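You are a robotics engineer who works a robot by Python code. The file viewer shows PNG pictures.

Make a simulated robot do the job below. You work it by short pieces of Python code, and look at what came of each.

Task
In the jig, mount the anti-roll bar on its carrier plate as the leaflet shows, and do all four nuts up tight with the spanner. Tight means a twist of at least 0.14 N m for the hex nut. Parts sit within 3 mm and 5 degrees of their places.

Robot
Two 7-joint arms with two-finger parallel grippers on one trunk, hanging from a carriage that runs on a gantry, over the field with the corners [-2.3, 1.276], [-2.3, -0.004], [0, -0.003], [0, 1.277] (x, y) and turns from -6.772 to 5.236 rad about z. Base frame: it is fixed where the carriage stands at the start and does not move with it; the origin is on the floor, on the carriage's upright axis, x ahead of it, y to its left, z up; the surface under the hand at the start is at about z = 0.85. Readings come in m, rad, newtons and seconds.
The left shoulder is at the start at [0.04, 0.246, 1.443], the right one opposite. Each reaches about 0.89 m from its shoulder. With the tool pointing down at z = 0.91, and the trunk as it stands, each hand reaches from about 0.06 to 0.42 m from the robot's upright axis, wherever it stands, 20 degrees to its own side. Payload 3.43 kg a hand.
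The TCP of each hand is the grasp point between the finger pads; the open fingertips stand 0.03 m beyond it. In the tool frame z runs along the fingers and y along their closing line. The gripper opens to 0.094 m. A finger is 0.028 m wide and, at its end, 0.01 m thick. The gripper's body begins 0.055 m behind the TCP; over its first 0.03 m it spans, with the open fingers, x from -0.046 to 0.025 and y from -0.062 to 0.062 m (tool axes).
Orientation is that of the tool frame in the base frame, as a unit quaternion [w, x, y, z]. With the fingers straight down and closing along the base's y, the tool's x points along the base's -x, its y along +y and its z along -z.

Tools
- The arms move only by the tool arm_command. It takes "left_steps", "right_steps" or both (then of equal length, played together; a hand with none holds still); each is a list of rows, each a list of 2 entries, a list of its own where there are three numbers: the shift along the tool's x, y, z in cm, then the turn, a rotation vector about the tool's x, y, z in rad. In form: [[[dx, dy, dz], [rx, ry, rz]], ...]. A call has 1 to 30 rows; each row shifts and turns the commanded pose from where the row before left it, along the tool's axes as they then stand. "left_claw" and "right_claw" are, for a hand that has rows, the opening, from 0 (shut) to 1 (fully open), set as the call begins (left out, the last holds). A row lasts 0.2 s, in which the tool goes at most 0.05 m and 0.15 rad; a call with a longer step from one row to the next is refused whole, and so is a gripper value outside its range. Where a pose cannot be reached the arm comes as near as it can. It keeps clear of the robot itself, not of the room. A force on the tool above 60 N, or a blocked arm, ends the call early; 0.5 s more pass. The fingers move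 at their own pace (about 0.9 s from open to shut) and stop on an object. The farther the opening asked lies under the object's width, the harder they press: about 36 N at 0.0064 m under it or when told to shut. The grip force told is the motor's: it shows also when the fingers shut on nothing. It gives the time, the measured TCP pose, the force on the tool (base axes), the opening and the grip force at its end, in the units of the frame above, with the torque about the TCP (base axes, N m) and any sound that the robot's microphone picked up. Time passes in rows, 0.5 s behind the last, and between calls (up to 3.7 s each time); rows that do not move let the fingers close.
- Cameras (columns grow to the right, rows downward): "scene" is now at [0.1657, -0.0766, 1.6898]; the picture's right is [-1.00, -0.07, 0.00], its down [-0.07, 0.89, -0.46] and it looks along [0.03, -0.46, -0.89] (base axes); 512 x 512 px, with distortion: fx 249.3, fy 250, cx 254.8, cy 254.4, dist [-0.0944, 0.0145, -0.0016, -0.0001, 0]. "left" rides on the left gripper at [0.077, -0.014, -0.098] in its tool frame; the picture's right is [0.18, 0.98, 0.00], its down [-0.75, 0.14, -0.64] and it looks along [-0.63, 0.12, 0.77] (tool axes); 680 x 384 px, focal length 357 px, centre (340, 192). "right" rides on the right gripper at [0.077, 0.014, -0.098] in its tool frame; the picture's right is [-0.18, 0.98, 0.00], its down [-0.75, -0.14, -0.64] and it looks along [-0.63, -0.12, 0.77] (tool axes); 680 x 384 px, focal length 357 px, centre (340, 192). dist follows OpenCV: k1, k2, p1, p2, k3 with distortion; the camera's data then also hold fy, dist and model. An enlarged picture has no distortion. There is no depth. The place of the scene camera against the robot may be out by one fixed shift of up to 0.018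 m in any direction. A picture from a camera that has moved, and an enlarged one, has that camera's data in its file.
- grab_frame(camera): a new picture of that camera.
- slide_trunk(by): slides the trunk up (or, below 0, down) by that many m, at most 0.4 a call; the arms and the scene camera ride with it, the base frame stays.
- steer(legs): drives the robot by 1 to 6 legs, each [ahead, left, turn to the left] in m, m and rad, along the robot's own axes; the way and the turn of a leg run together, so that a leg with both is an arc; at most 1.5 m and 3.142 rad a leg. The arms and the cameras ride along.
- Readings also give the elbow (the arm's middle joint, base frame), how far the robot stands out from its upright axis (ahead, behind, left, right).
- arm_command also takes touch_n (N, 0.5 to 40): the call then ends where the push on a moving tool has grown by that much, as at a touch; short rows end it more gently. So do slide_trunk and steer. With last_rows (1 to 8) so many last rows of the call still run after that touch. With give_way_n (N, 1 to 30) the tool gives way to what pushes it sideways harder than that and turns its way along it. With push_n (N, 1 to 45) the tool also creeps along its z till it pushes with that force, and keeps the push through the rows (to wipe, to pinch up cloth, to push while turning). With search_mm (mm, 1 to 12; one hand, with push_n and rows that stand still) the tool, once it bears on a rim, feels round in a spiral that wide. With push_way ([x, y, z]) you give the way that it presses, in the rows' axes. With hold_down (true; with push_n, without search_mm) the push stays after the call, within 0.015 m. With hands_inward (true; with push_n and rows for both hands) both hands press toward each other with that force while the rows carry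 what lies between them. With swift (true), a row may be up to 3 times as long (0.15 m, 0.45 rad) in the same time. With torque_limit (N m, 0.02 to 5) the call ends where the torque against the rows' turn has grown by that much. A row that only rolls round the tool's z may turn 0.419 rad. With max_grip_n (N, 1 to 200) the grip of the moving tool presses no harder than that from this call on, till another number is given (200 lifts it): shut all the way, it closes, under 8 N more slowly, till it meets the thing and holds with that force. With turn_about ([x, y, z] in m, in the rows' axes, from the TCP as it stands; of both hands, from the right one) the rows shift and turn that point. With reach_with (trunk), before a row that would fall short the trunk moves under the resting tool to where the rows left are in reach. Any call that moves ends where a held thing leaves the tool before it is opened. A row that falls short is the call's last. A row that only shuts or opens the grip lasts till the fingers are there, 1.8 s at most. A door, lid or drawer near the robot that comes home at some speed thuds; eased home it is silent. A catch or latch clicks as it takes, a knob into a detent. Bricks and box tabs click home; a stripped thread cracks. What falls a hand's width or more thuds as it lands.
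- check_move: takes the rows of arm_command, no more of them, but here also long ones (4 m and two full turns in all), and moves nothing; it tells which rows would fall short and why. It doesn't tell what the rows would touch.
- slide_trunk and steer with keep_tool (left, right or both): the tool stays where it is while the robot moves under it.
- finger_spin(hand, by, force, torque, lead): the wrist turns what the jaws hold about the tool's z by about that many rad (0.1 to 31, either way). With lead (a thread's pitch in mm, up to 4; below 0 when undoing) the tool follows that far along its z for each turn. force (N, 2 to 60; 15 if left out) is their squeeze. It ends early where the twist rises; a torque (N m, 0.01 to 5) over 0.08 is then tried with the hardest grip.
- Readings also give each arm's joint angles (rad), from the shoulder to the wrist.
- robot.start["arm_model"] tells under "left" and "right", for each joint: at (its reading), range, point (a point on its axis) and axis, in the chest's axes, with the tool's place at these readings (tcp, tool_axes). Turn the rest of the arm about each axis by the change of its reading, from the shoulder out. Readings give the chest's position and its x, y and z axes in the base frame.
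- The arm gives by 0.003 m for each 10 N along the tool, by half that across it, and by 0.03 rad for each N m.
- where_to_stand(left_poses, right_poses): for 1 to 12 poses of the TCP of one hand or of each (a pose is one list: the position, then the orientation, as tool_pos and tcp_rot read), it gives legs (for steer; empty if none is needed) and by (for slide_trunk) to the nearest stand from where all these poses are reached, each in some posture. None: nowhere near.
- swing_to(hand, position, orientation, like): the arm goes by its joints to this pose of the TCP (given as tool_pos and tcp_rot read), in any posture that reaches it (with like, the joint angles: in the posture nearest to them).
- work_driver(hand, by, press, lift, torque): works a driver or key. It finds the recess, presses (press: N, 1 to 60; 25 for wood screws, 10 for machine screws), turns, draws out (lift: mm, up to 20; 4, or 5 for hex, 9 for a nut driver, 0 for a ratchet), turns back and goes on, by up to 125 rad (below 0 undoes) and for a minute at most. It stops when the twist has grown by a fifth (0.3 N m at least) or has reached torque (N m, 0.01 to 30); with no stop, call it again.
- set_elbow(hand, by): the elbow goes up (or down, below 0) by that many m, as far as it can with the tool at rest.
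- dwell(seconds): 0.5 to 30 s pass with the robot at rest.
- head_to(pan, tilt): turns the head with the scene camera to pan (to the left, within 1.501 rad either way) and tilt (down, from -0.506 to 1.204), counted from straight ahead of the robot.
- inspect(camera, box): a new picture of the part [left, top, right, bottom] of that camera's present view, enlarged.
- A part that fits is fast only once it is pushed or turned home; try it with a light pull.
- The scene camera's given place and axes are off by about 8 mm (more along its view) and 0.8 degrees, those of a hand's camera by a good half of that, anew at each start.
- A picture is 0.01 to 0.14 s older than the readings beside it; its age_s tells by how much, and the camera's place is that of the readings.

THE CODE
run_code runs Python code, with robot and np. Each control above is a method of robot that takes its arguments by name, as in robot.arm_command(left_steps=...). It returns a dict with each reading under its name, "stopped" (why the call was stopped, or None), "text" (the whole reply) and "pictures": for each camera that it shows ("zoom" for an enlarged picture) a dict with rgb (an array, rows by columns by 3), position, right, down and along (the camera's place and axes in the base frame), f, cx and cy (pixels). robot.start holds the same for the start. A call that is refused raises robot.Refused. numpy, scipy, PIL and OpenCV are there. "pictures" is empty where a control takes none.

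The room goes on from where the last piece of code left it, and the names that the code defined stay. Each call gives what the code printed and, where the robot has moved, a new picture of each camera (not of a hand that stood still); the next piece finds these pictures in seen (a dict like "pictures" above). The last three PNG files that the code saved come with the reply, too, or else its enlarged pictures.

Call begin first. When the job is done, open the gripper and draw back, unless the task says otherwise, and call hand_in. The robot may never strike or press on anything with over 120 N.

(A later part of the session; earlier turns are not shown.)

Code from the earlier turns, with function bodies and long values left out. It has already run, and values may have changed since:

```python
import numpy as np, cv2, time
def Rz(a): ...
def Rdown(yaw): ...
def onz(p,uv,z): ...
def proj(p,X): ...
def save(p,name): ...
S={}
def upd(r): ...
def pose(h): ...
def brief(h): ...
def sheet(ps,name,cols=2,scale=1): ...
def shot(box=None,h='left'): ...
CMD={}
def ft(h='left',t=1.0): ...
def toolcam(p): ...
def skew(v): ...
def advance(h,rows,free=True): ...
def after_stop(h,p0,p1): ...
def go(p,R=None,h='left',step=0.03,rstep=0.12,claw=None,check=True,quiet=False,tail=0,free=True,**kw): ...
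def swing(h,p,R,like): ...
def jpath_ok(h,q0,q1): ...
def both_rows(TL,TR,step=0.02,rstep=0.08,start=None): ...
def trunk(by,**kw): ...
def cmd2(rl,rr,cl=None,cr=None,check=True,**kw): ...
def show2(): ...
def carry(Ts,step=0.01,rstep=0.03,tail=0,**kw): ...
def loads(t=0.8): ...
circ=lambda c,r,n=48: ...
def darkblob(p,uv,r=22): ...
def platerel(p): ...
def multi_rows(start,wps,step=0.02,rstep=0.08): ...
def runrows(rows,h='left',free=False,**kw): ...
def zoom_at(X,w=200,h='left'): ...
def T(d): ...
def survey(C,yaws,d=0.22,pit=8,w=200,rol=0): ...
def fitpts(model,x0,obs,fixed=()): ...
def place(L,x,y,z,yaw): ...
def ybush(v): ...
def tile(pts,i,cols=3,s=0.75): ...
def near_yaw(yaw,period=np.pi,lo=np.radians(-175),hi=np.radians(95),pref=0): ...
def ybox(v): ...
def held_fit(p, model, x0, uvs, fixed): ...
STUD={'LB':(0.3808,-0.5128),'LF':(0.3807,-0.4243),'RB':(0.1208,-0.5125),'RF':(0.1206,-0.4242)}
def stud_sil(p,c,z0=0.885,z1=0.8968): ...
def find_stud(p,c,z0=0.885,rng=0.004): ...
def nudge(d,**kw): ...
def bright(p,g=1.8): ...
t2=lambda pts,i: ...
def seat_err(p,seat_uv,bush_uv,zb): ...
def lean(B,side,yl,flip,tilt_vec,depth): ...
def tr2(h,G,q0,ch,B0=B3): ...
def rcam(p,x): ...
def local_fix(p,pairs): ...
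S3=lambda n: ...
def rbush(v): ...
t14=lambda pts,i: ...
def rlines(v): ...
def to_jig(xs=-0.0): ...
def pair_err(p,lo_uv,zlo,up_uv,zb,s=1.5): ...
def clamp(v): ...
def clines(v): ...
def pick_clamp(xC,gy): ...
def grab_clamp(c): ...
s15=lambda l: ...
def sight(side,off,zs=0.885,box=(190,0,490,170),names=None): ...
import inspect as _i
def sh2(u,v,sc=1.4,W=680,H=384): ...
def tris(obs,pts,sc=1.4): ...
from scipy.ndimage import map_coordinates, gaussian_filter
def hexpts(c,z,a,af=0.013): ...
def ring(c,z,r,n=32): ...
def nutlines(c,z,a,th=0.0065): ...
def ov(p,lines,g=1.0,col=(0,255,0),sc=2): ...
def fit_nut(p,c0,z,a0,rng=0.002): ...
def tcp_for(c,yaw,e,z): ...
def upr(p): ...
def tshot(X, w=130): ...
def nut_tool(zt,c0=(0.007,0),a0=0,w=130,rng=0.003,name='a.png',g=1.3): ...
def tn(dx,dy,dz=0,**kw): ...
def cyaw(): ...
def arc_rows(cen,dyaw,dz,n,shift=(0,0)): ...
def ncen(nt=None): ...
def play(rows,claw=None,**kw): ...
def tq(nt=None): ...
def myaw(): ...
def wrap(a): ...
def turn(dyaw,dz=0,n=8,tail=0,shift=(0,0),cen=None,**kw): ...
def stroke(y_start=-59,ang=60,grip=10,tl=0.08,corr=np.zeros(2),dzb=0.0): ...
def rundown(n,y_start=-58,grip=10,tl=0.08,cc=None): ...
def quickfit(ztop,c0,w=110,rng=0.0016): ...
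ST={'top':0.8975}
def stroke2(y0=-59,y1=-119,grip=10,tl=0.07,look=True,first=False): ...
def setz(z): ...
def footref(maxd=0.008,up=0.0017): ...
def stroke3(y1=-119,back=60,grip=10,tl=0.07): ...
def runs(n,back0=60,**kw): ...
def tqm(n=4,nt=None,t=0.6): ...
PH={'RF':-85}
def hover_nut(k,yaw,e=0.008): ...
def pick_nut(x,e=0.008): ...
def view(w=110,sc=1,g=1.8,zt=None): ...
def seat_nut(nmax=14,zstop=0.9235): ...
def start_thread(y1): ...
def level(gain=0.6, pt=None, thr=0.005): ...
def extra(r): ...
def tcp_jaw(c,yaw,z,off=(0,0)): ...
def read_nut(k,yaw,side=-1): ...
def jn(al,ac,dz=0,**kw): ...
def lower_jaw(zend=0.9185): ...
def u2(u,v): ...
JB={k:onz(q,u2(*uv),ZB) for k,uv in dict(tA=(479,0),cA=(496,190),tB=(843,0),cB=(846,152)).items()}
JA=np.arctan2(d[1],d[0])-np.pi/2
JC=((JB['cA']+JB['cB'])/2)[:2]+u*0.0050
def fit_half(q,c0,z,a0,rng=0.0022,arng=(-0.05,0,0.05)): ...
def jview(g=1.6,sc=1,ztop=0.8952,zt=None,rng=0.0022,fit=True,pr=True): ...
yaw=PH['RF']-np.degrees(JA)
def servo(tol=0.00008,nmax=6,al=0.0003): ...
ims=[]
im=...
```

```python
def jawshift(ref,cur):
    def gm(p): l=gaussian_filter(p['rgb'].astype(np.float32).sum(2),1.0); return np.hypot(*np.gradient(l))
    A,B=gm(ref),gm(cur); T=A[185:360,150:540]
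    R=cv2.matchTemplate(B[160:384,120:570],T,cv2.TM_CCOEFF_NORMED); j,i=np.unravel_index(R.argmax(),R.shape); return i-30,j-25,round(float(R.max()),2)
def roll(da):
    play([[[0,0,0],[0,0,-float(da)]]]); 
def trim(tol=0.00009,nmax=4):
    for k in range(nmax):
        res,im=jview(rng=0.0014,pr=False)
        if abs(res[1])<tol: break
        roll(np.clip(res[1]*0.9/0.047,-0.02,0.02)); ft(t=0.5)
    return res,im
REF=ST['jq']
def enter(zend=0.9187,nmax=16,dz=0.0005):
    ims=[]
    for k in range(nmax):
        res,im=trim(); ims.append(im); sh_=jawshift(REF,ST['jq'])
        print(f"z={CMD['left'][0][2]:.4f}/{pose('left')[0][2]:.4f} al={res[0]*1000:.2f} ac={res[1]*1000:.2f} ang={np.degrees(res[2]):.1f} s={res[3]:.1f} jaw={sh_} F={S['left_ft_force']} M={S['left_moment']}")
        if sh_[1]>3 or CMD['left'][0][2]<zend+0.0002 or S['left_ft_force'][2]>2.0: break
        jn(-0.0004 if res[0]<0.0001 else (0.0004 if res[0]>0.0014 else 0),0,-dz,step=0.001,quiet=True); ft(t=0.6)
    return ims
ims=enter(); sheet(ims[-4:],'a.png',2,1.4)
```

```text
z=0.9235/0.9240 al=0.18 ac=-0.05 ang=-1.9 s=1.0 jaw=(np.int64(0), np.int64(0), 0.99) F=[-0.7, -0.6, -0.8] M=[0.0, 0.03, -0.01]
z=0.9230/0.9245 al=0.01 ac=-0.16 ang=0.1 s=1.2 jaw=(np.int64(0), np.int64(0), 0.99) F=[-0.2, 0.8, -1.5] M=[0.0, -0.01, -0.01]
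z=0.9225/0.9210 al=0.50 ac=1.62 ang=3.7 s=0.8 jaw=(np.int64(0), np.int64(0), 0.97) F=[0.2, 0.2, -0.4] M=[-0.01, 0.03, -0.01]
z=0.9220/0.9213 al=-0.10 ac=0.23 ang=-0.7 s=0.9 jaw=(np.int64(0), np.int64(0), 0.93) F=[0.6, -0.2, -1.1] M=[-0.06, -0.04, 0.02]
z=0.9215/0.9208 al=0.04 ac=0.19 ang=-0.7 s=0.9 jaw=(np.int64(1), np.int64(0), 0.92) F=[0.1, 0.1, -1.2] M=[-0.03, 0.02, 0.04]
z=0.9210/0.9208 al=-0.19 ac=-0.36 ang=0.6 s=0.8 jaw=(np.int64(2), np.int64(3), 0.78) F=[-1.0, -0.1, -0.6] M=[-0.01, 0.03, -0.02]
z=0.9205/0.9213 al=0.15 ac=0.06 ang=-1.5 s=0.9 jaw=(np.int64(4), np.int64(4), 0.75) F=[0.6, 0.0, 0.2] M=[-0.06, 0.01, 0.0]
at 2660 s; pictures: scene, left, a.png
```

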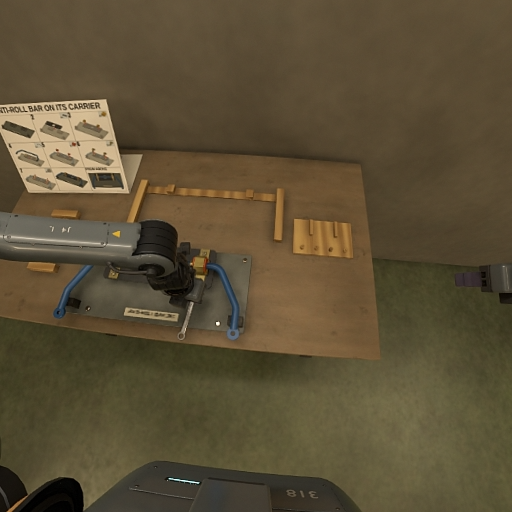

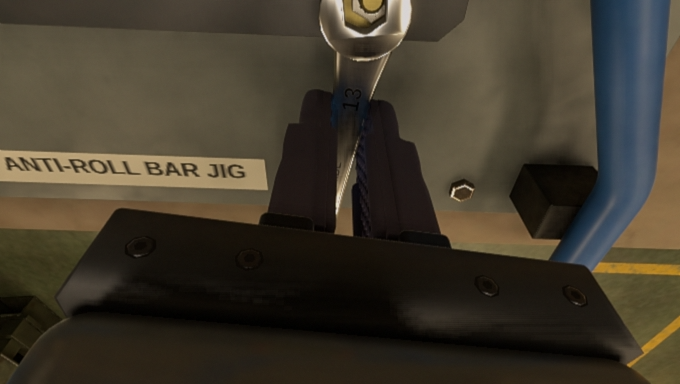

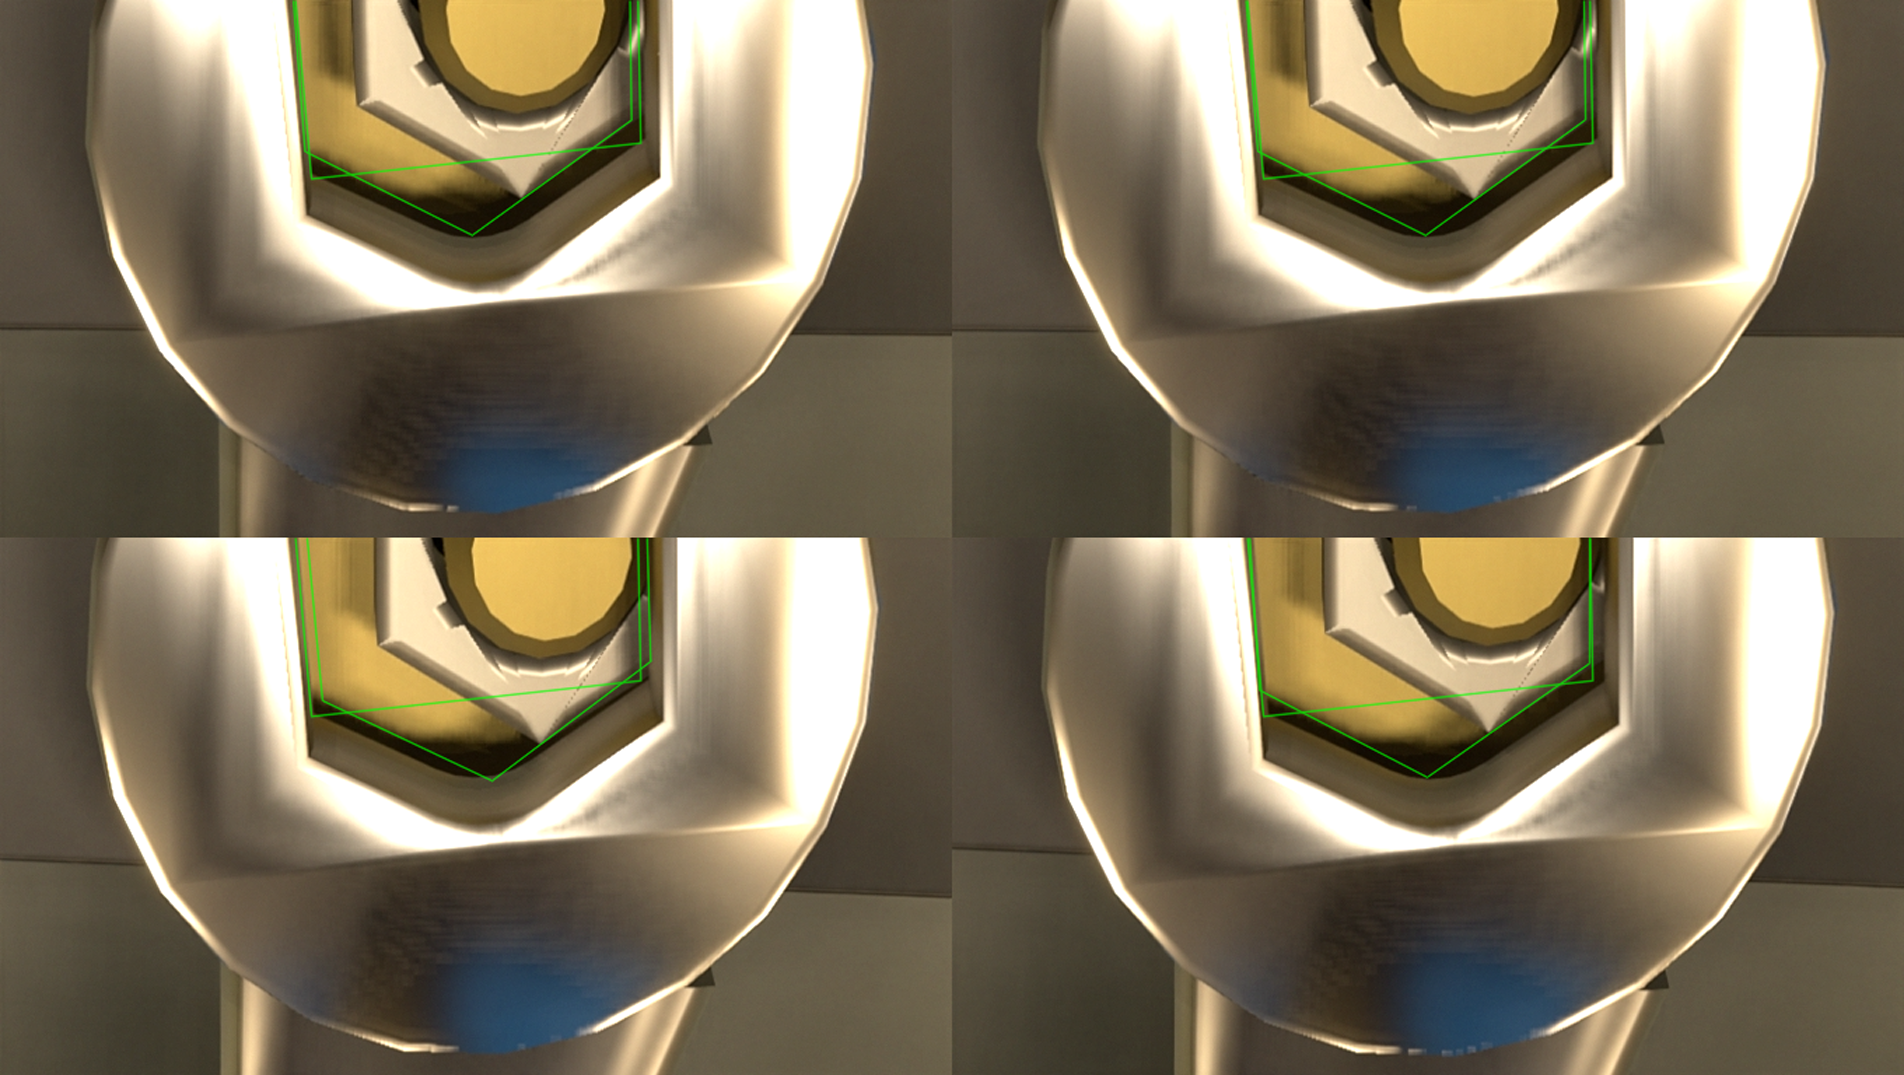

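```python
print(np.degrees(cyaw()),np.degrees(myaw()))
tn(0,0,0.0045,step=0.001,quiet=True)
roll(wrap(np.radians(-102.6)-cyaw())); ft(t=0.6)
res,im=jview(fit=False); print(jawshift(REF,ST['jq']),brief('left'))
sheet([ov(REF,[],1.6,sc=1),im],'a.png',2,1.4); save(shot()['rgb'],'b.png')
```

```text
-97.76285811155559 -97.86579807686891
(np.int64(5), np.int64(4), 0.81) left: p=[ 0.1283 -0.3741  0.9258] yaw=-102.3 z=[ 0.0038 -0.0047 -1.    ] F=[0.4, 0.6, -0.7] M=[-0.04, 0.01, 0.0] open=0.0135 grip=35.5 q=[1.66, 0.63, -2.105, 2.068, -1.114, -0.162, -0.408] stopped=None
at 2663 s; pictures: scene, left, a.png, b.png
```

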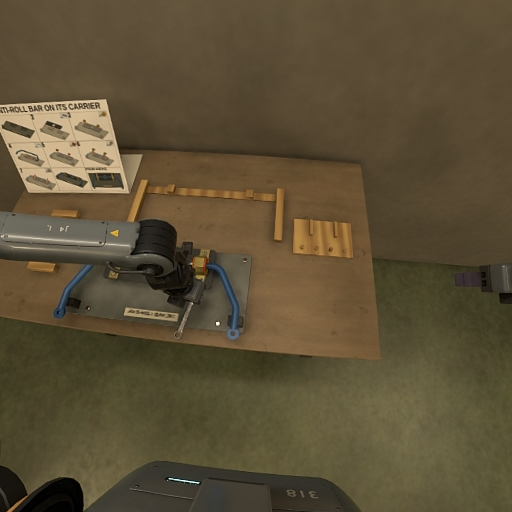

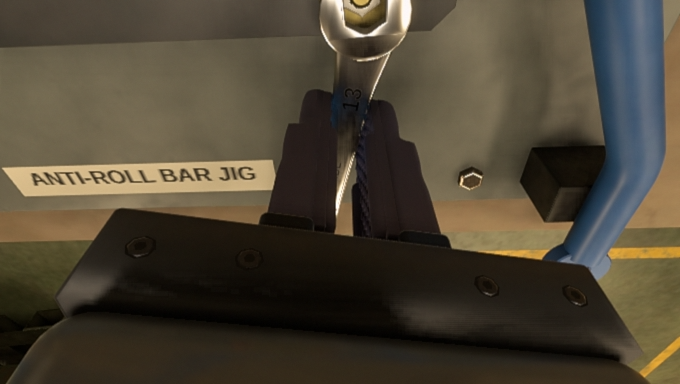

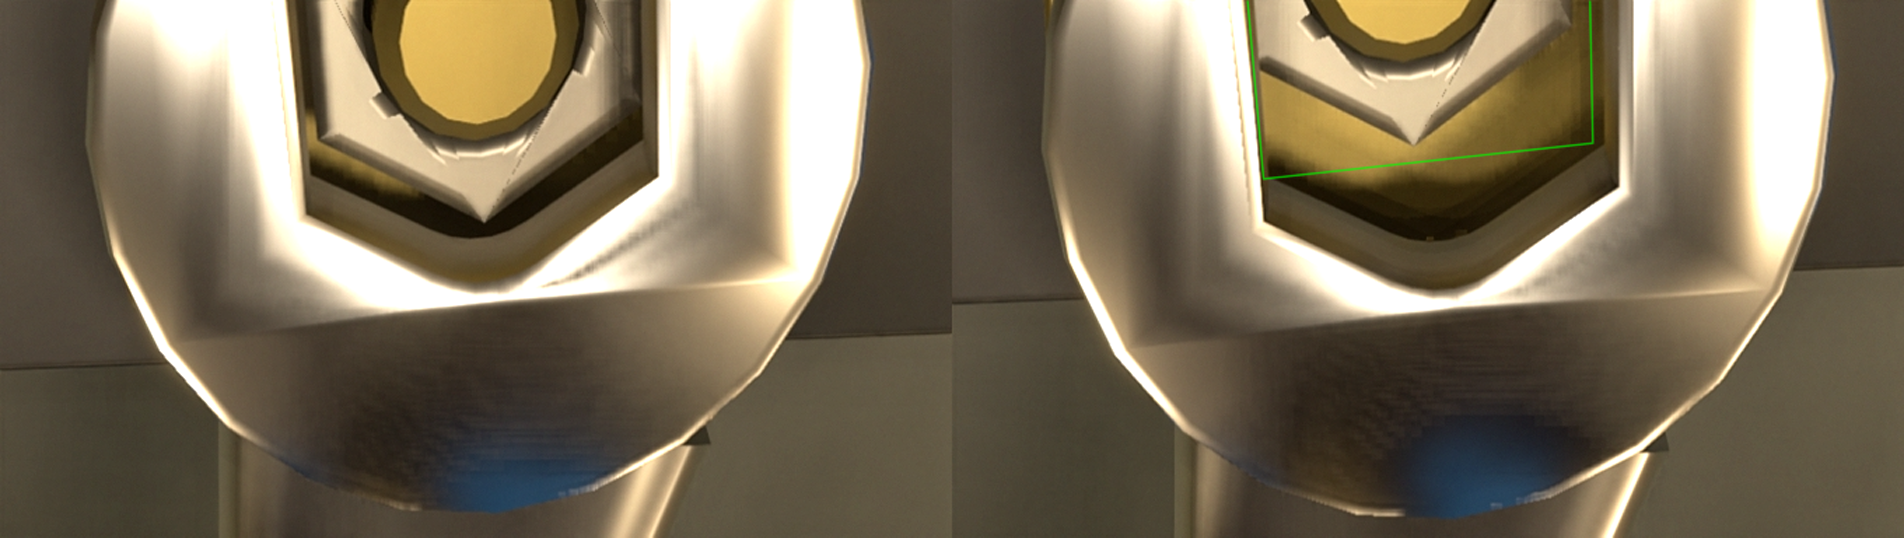

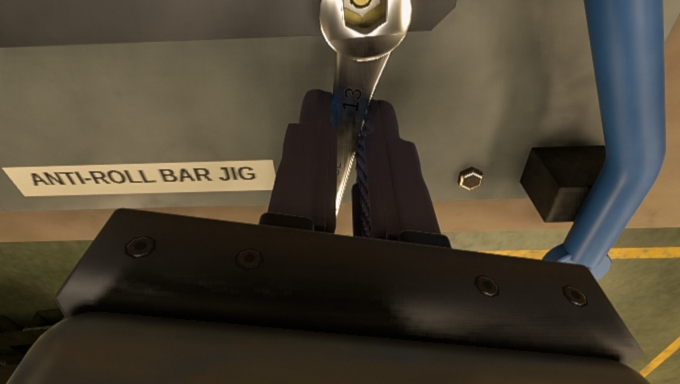

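```python
JA=np.radians(15.7); JC=JC+np.array([0.0001,-0.0003]); NT=JC.copy()
def axis_w(): 
    a=cyaw()+JA; return np.array([np.cos(a),np.sin(a),0]),np.array([-np.sin(a),np.cos(a),0])
def jf():
    u,n=axis_w(); F=np.array(S['left_ft_force']); return np.array([F@u,F@n,F[2]]).round(1)
jn(-0.0129,0.0008,step=0.003,quiet=True)
r=tn(0,0,0.9168-CMD['left'][0][2],step=0.001,touch_n=2,tail=1); ft(t=0.6)
P0=CMD['left'][0].copy(); res,im0=jview(fit=False); print(jawshift(REF,ST['jq']))
r=jn(0.009,0,step=0.0006,touch_n=2.5,tail=1); ft(t=0.6)
print('advanced',(pose('left')[0]-P0)@axis_w()[0],jf(),r['stopped'])
res,im1=jview(fit=False); print(jawshift(REF,ST['jq'])); sheet([im0,im1],'a.png',2,1.4)
```

```text
left: p=[ 0.1276 -0.3619  0.9167] yaw=-102.3 z=[ 0.0053 -0.0034 -1.    ] F=[-0.3, 0.2, -0.4] M=[-0.01, 0.02, 0.02] open=0.0135 grip=36.1 q=[1.637, 0.635, -2.112, 2.094, -1.107, -0.199, -0.391] stopped=None dev mm=[-0.  -1.  -0.1] mrad=[-4. -6.  5.]
(np.int64(5), np.int64(4), 0.76)
left: p=[ 0.1276 -0.3716  0.9168] yaw=-102.3 z=[ 0.0038 -0.0047 -1.    ] F=[-0.5, 0.2, -0.7] M=[-0.02, -0.05, -0.01] open=0.0135 grip=35.7 q=[1.641, 0.632, -2.107, 2.065, -1.107, -0.182, -0.414] stopped=None dev mm=[-0.5 -1.8  0. ] mrad=[-5. -4.  5.]
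advanced 0.01061849226526701 [ 0.1 -0.6 -0.3] None
(np.int64(4), np.int64(5), 0.78)
at 2671 s; pictures: scene, left, a.png
```

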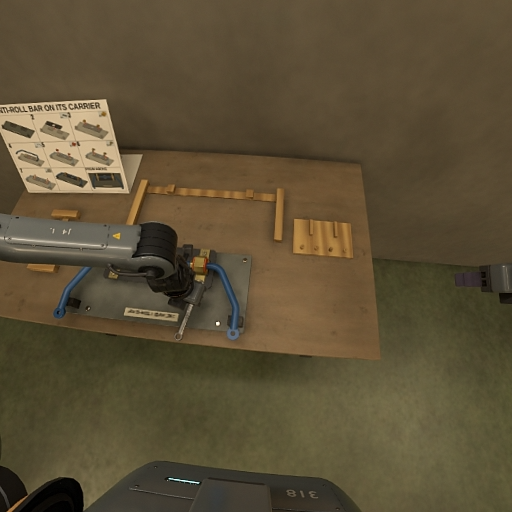

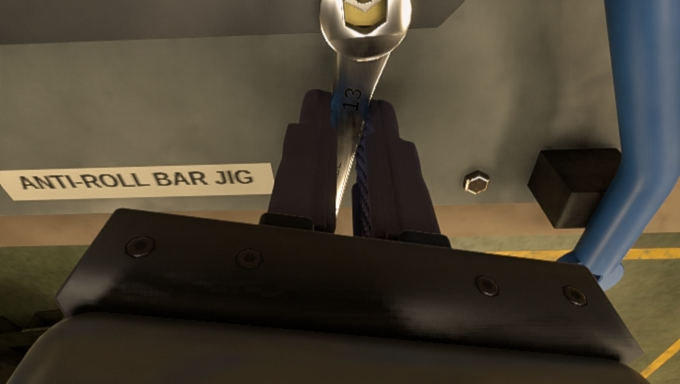

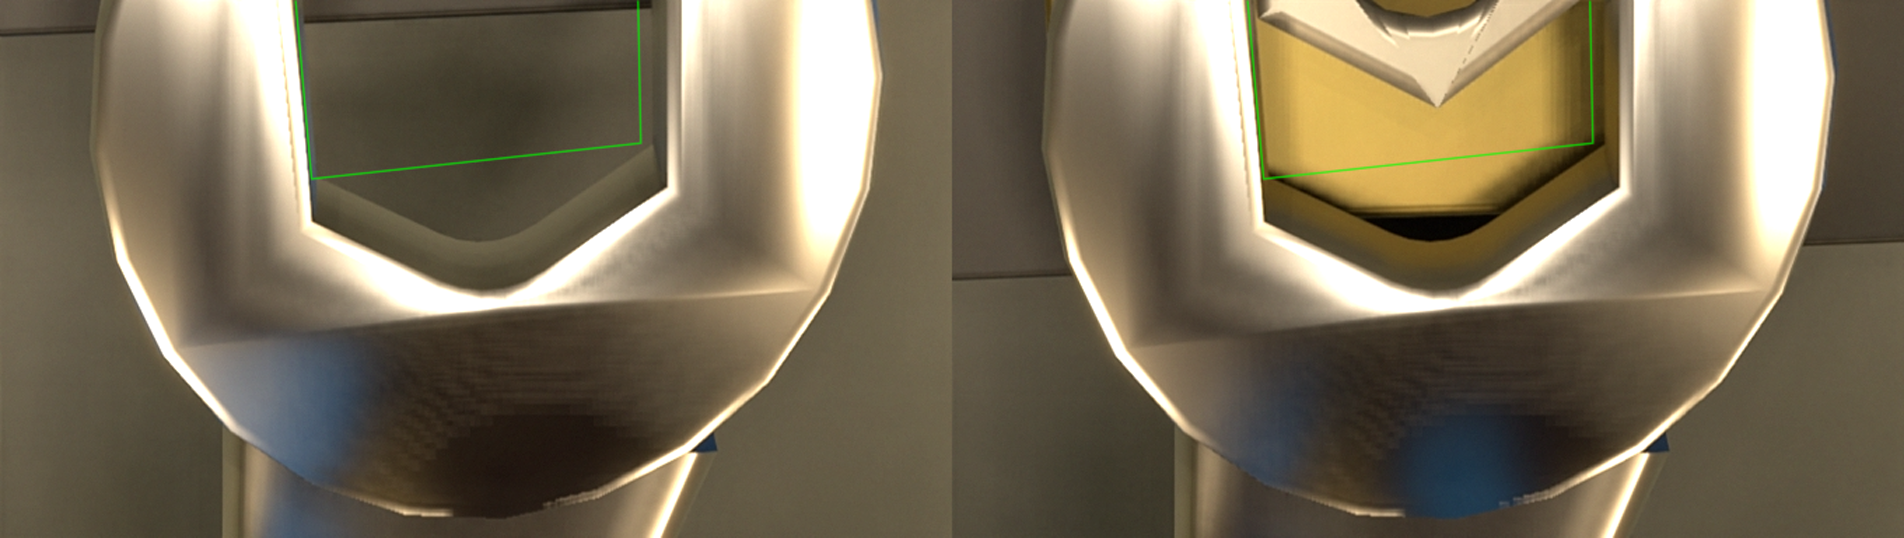

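```python
r=jn(0.0058,0,step=0.0006,touch_n=3,tail=1); ft(t=0.6); print(jf())
res,im1=jview(fit=False,sc=2); print(jawshift(REF,ST['jq'])); save(im1,'a.png')
def tqj(n=6):
    v=[];Fs=[];Mz=[]
    for i in range(n):
        ft(t=0.6); v.append(tq(JC)); Fs.append(jf()); Mz.append(S['left_moment'][2])
    return float(np.mean(v)),float(np.std(v)/np.sqrt(n-1)),np.mean(Fs,0).round(1),round(float(np.mean(Mz)),3)
print(tqj(8)); print(S['text'][:300]); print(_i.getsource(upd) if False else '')
r=robot.dwell(seconds=3); print(r['text'][:400])
```

```text
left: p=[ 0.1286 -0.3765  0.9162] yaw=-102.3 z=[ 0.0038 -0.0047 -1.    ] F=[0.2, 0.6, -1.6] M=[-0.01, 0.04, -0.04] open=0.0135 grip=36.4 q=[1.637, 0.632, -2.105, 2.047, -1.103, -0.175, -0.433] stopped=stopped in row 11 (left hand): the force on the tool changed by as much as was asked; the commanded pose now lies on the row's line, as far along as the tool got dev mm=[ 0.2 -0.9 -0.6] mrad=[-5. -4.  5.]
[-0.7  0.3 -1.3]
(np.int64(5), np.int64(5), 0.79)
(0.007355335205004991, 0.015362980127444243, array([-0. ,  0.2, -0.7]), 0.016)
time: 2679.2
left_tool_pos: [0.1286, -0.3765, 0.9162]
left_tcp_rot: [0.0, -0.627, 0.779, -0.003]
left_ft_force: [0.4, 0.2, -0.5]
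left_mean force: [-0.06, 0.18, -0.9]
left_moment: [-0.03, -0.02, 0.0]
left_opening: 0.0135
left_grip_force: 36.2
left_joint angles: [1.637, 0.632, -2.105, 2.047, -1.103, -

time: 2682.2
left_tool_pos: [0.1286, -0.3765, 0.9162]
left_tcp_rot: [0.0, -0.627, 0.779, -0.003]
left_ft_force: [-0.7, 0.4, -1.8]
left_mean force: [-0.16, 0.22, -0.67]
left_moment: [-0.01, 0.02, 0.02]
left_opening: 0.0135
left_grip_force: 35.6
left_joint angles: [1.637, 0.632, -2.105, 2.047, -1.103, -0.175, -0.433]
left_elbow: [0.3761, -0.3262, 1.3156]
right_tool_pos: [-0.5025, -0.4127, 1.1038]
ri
at 2682 s; pictures: scene, left, a.png
```

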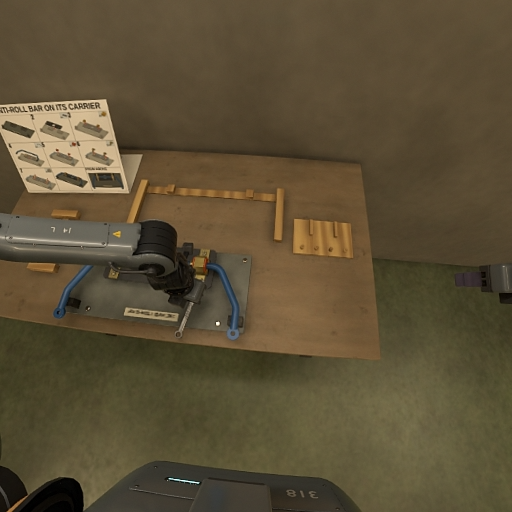

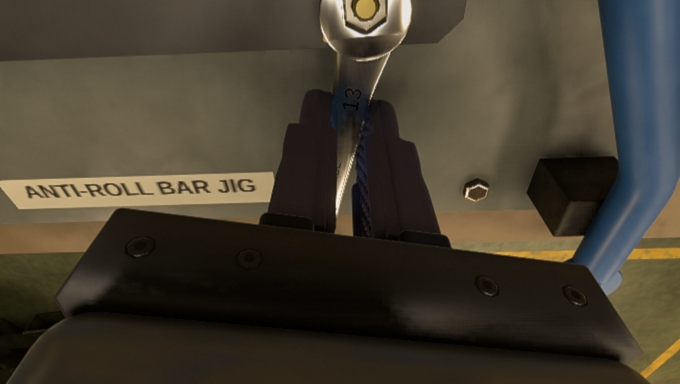

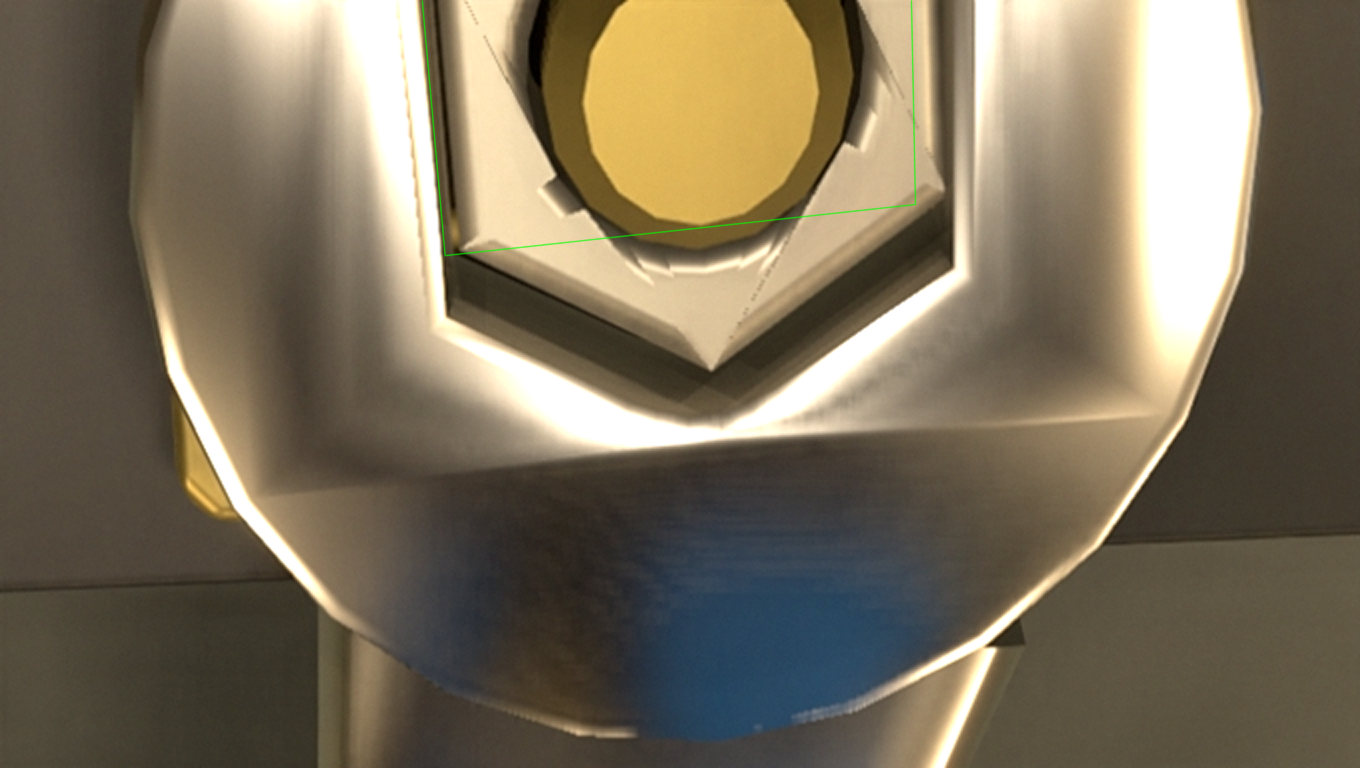

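```python
q=ST['jq']; cpt=onz(q,u2(712,371),0.8952-0.9165)[:2]+0.0075*np.array([np.cos(JA),np.sin(JA)]); print(cpt,JC); JC=cpt; NT=JC.copy()
def tqj(n=8):
    Fs=[];Mz=[]
    for i in range(n):
        ft(t=0.5); Fs.append(S['left_mean force']); Mz.append(S['left_moment'][2])
    F=np.mean(Fs,0); d=-(Rz(cyaw())@[JC[0],JC[1],0]); u,n_=axis_w()
    return float(np.mean(Mz)+d[0]*F[1]-d[1]*F[0]),np.array([F@u,F@n_,F[2]]).round(1),F
CURVE={}
def tighten(k,target=0.22,nmax=14,step=1.5,ymin=None,base=0.0):
    ims=[]
    for i in range(nmax):
        if ymin is not None and np.degrees(cyaw())-step<ymin: print('range end'); break
        r=turn(-np.radians(step),0,2)
        snd=[v for kk,v in r.items() if 'sound' in kk or 'heard' in kk]
        t_,Fj,F=tqj(); t_-=base; res,im=jview(fit=False); ims.append(im); sh_=jawshift(REF,ST['jq'])
        CURVE.setdefault(k,[]).append((np.degrees(myaw()),t_))
        print(f"yaw={np.degrees(myaw()):.1f} twist={t_:.3f} F={Fj} op={S['left_opening']} jaw={int(sh_[0]),int(sh_[1]),sh_[2]} z={pose('left')[0][2]:.4f}",r['stopped'] or '',snd or '',extra(r) or '')
        if t_>=target or r['stopped'] or np.linalg.norm(F)>9: break
        if np.hypot(*F[:2])>2.0: nudge(np.r_[np.clip(F[:2]*0.00006,-0.0003,0.0003),0],quiet=True)
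    return ims
REF=ST['jq']; b0=tqj(12); print(b0)
ims=tighten('RF',target=0.12,nmax=10,ymin=-122); sheet([ims[0],ims[-1]],'a.png',2,1.4)
```

```text
[0.0493 0.0019] [0.0487 0.002 ]
(-0.0069398221486845196, array([-0.1, -0.1, -0.7]), array([-0.1492,  0.0933, -0.6658]))
yaw=-104.2 twist=0.002 F=[ 0.1 -1.9 -1. ] op=0.0135 jaw=(1, 0, 0.98) z=0.9159   
yaw=-105.7 twist=0.008 F=[ 0.1 -2.3 -0.3] op=0.0137 jaw=(0, 0, 0.96) z=0.9156   
yaw=-107.0 twist=0.015 F=[ 0.1 -2.8 -0. ] op=0.0137 jaw=(1, 0, 0.92) z=0.9163   
yaw=-108.6 twist=0.009 F=[ 0.2 -3.4 -1.3] op=0.0137 jaw=(1, 0, 0.9) z=0.9161   
yaw=-110.0 twist=0.001 F=[ 0.2 -1.2 -1. ] op=0.0137 jaw=(1, 0, 0.88) z=0.9164   
yaw=-111.6 twist=0.004 F=[-1.6 -1.6 -0.4] op=0.0137 jaw=(1, 0, 0.84) z=0.9166   
yaw=-112.8 twist=0.013 F=[-1.3 -1.5 -1.6] op=0.0137 jaw=(1, 0, 0.8) z=0.9155   
yaw=-114.5 twist=0.005 F=[-1.2 -0.8 -1.3] op=0.0137 jaw=(0, 0, 0.79) z=0.9166   
yaw=-115.9 twist=0.015 F=[-1.4 -0.7 -1.1] op=0.0137 jaw=(0, 1, 0.78) z=0.9151   
yaw=-117.7 twist=0.007 F=[-2.2 -0.2 -0.9] op=0.0137 jaw=(-1, 1, 0.77) z=0.9152
at 2737 s; pictures: scene, left, a.png
```

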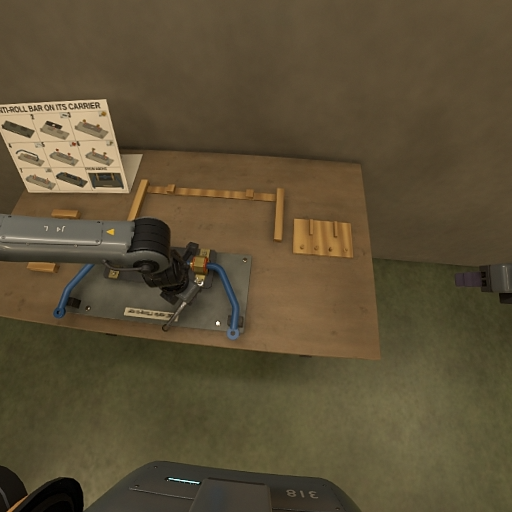

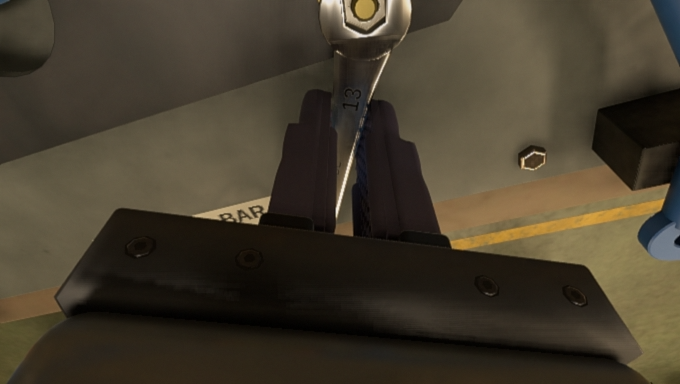

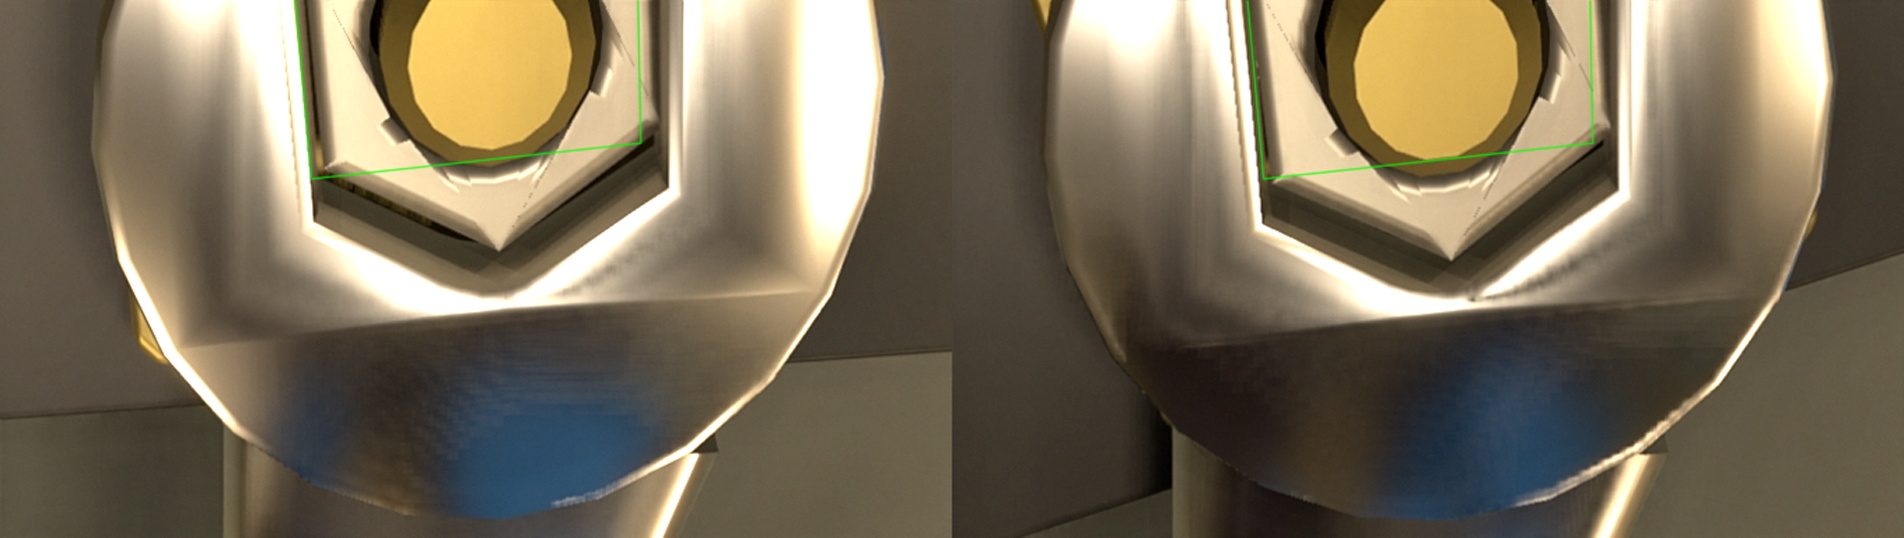

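```python
for i in range(8):
    roll(-np.radians(0.15)); t_,Fj,F=tqj(6)
    print(f"yaw={np.degrees(myaw()):.2f} q7={S['left_joint angles'][6]} twist={t_:.3f} F={Fj}")
    if t_>0.15 or np.linalg.norm(F)>7: break
res,im=jview(fit=False); sheet([ims[-1],im],'a.png',2,1.4)
```

```text
yaw=-117.74 q7=-0.733 twist=0.007 F=[-2.1 -0.8 -1.5]
yaw=-117.74 q7=-0.735 twist=0.002 F=[-2.  -0.6 -1.5]
yaw=-118.25 q7=-0.744 twist=0.012 F=[-2.1  0.1 -1.6]
yaw=-118.25 q7=-0.744 twist=-0.004 F=[-1.9  0.1 -1.3]
yaw=-118.25 q7=-0.744 twist=0.001 F=[-0.2  0.1 -0.8]
yaw=-118.25 q7=-0.744 twist=0.013 F=[-0.  -0.2 -0.8]
yaw=-118.66 q7=-0.75 twist=-0.005 F=[ 0.3  0.9 -0.7]
yaw=-118.66 q7=-0.75 twist=-0.001 F=[ 0.1  0.8 -0.8]
at 2764 s; pictures: scene, a.png
```

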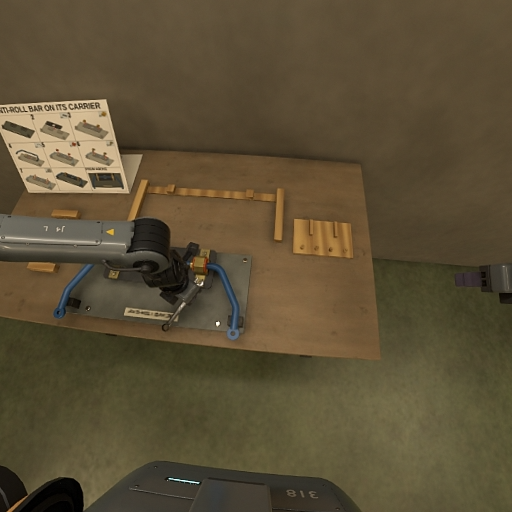

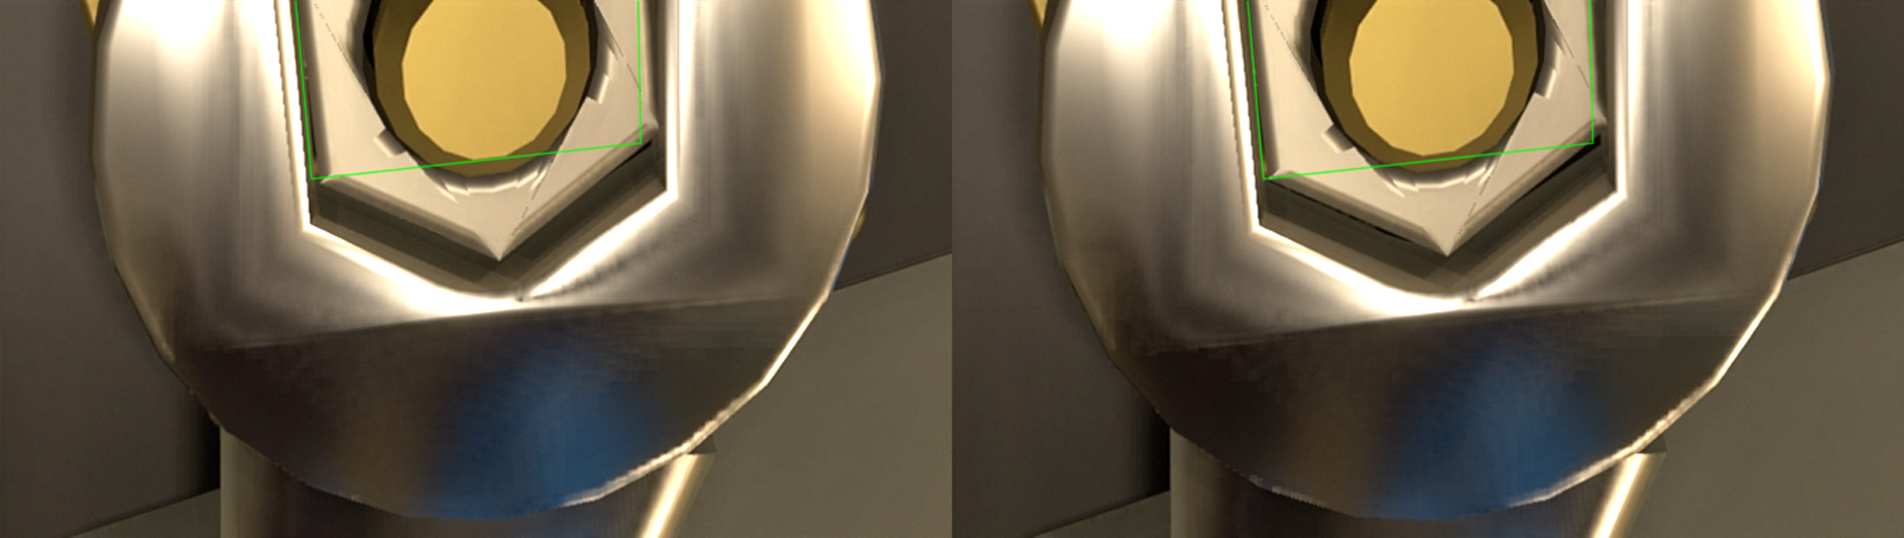

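```python
nudge([0,0,0.0005],quiet=True)
ims=tighten('RF',target=0.12,nmax=10,ymin=-128); sheet([ims[0],ims[-1]],'a.png',2,1.4)
```

```text
yaw=-120.3 twist=0.012 F=[-0.9  2.5 -0.9] op=0.0135 jaw=(-7, 2, 0.75) z=0.9166   
yaw=-121.9 twist=0.008 F=[-1.6  0.8 -0.8] op=0.0135 jaw=(-7, 2, 0.73) z=0.9163   
yaw=-123.0 twist=-0.010 F=[ 0.1  1.1 -1.3] op=0.0135 jaw=(-7, 2, 0.73) z=0.9158   
yaw=-124.7 twist=-0.017 F=[-1.5  1.3 -0.7] op=0.0136 jaw=(-5, 2, 0.72) z=0.9168   
yaw=-126.3 twist=0.006 F=[-1.8  0.9 -0.6] op=0.0136 jaw=(-5, 3, 0.71) z=0.9167   
yaw=-127.6 twist=0.021 F=[-1.7  0.5 -0.7] op=0.0136 jaw=(-4, 3, 0.68) z=0.9165   
range end
at 2793 s; pictures: scene, left, a.png
```

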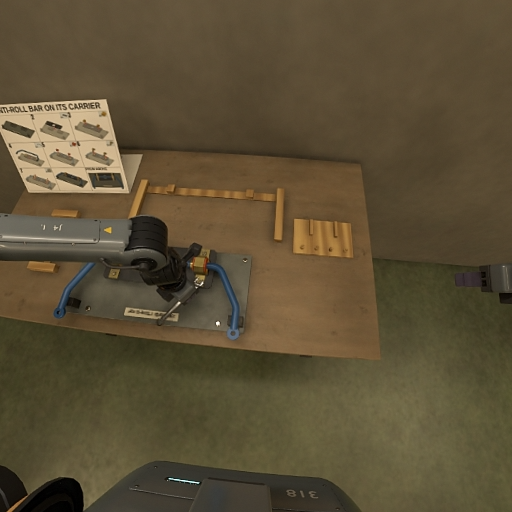

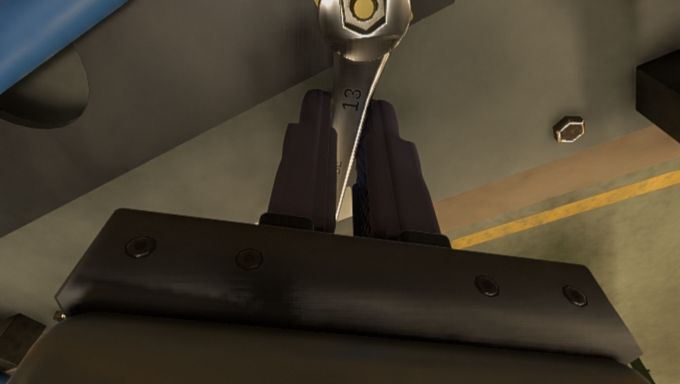

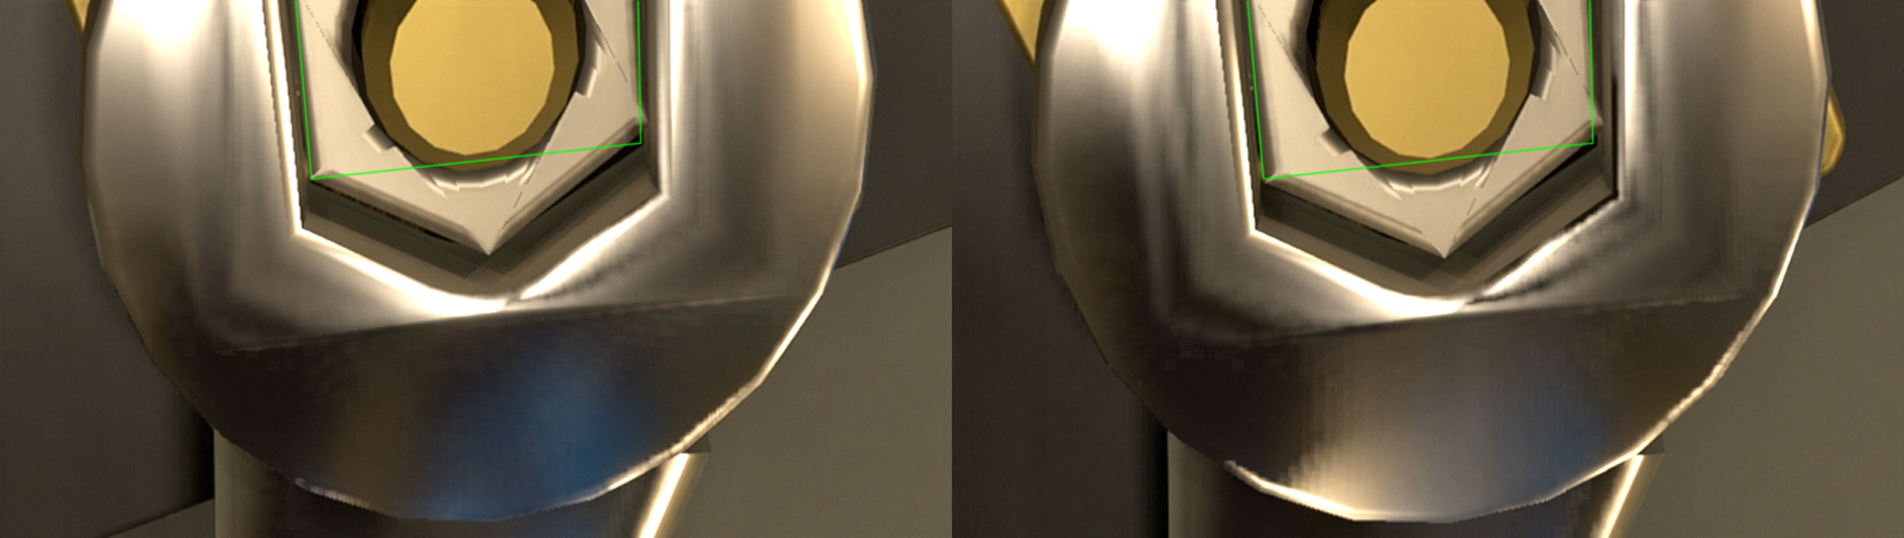

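```python
def now(): return round(tq(JC),3),jf()
for a in (2,2,2,2,-2,-2,-2,-2):
    r=turn(np.radians(a),0,1); n0=now(); ft(t=0.5); n1=now(); ft(t=0.5); n2=now(); t_,Fj,F=tqj(4)
    res,im=jview(fit=False); CURVE.setdefault('im',[]).append(im)
    print(a,f"yaw={np.degrees(myaw()):.1f}",n0,n1[0],n2[0],round(t_,3),Fj)
sheet([CURVE['im'][i] for i in (0,3,4,7)],'a.png',2,1.4)
```

```text
2 yaw=-125.7 (np.float64(-0.028), array([-1.9,  2.3, -0.8])) -0.018 -0.028 0.013 [-1.1  1.9 -0.7]
2 yaw=-124.1 (np.float64(-0.055), array([-0.9,  1. , -0.3])) -0.028 -0.016 0.003 [-1.6  0.4 -0.7]
2 yaw=-121.8 (np.float64(0.023), array([-2.7,  1. ,  0.3])) 0.012 0.034 0.001 [-1.8  1.9 -1.1]
2 yaw=-119.7 (np.float64(-0.018), array([ 0.4,  1.3, -4.2])) -0.0 -0.002 -0.006 [-0.7  2.2 -1.5]
-2 yaw=-121.6 (np.float64(0.012), array([-2. ,  2.3, -0.6])) -0.037 0.025 0.002 [-0.9  2.5 -1. ]
-2 yaw=-123.7 (np.float64(-0.023), array([-0.5,  2.1, -0.4])) -0.005 0.027 0.016 [ 0.2  1.  -0.6]
-2 yaw=-125.6 (np.float64(0.042), array([ 0.2,  1.8, -1.4])) -0.042 0.002 0.025 [-1.5  1.5 -1.7]
-2 yaw=-127.8 (np.float64(0.011), array([-1.2,  2.3, -1.2])) -0.028 -0.006 0.001 [-1.2  2.  -0.3]
at 2823 s; pictures: scene, a.png
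```

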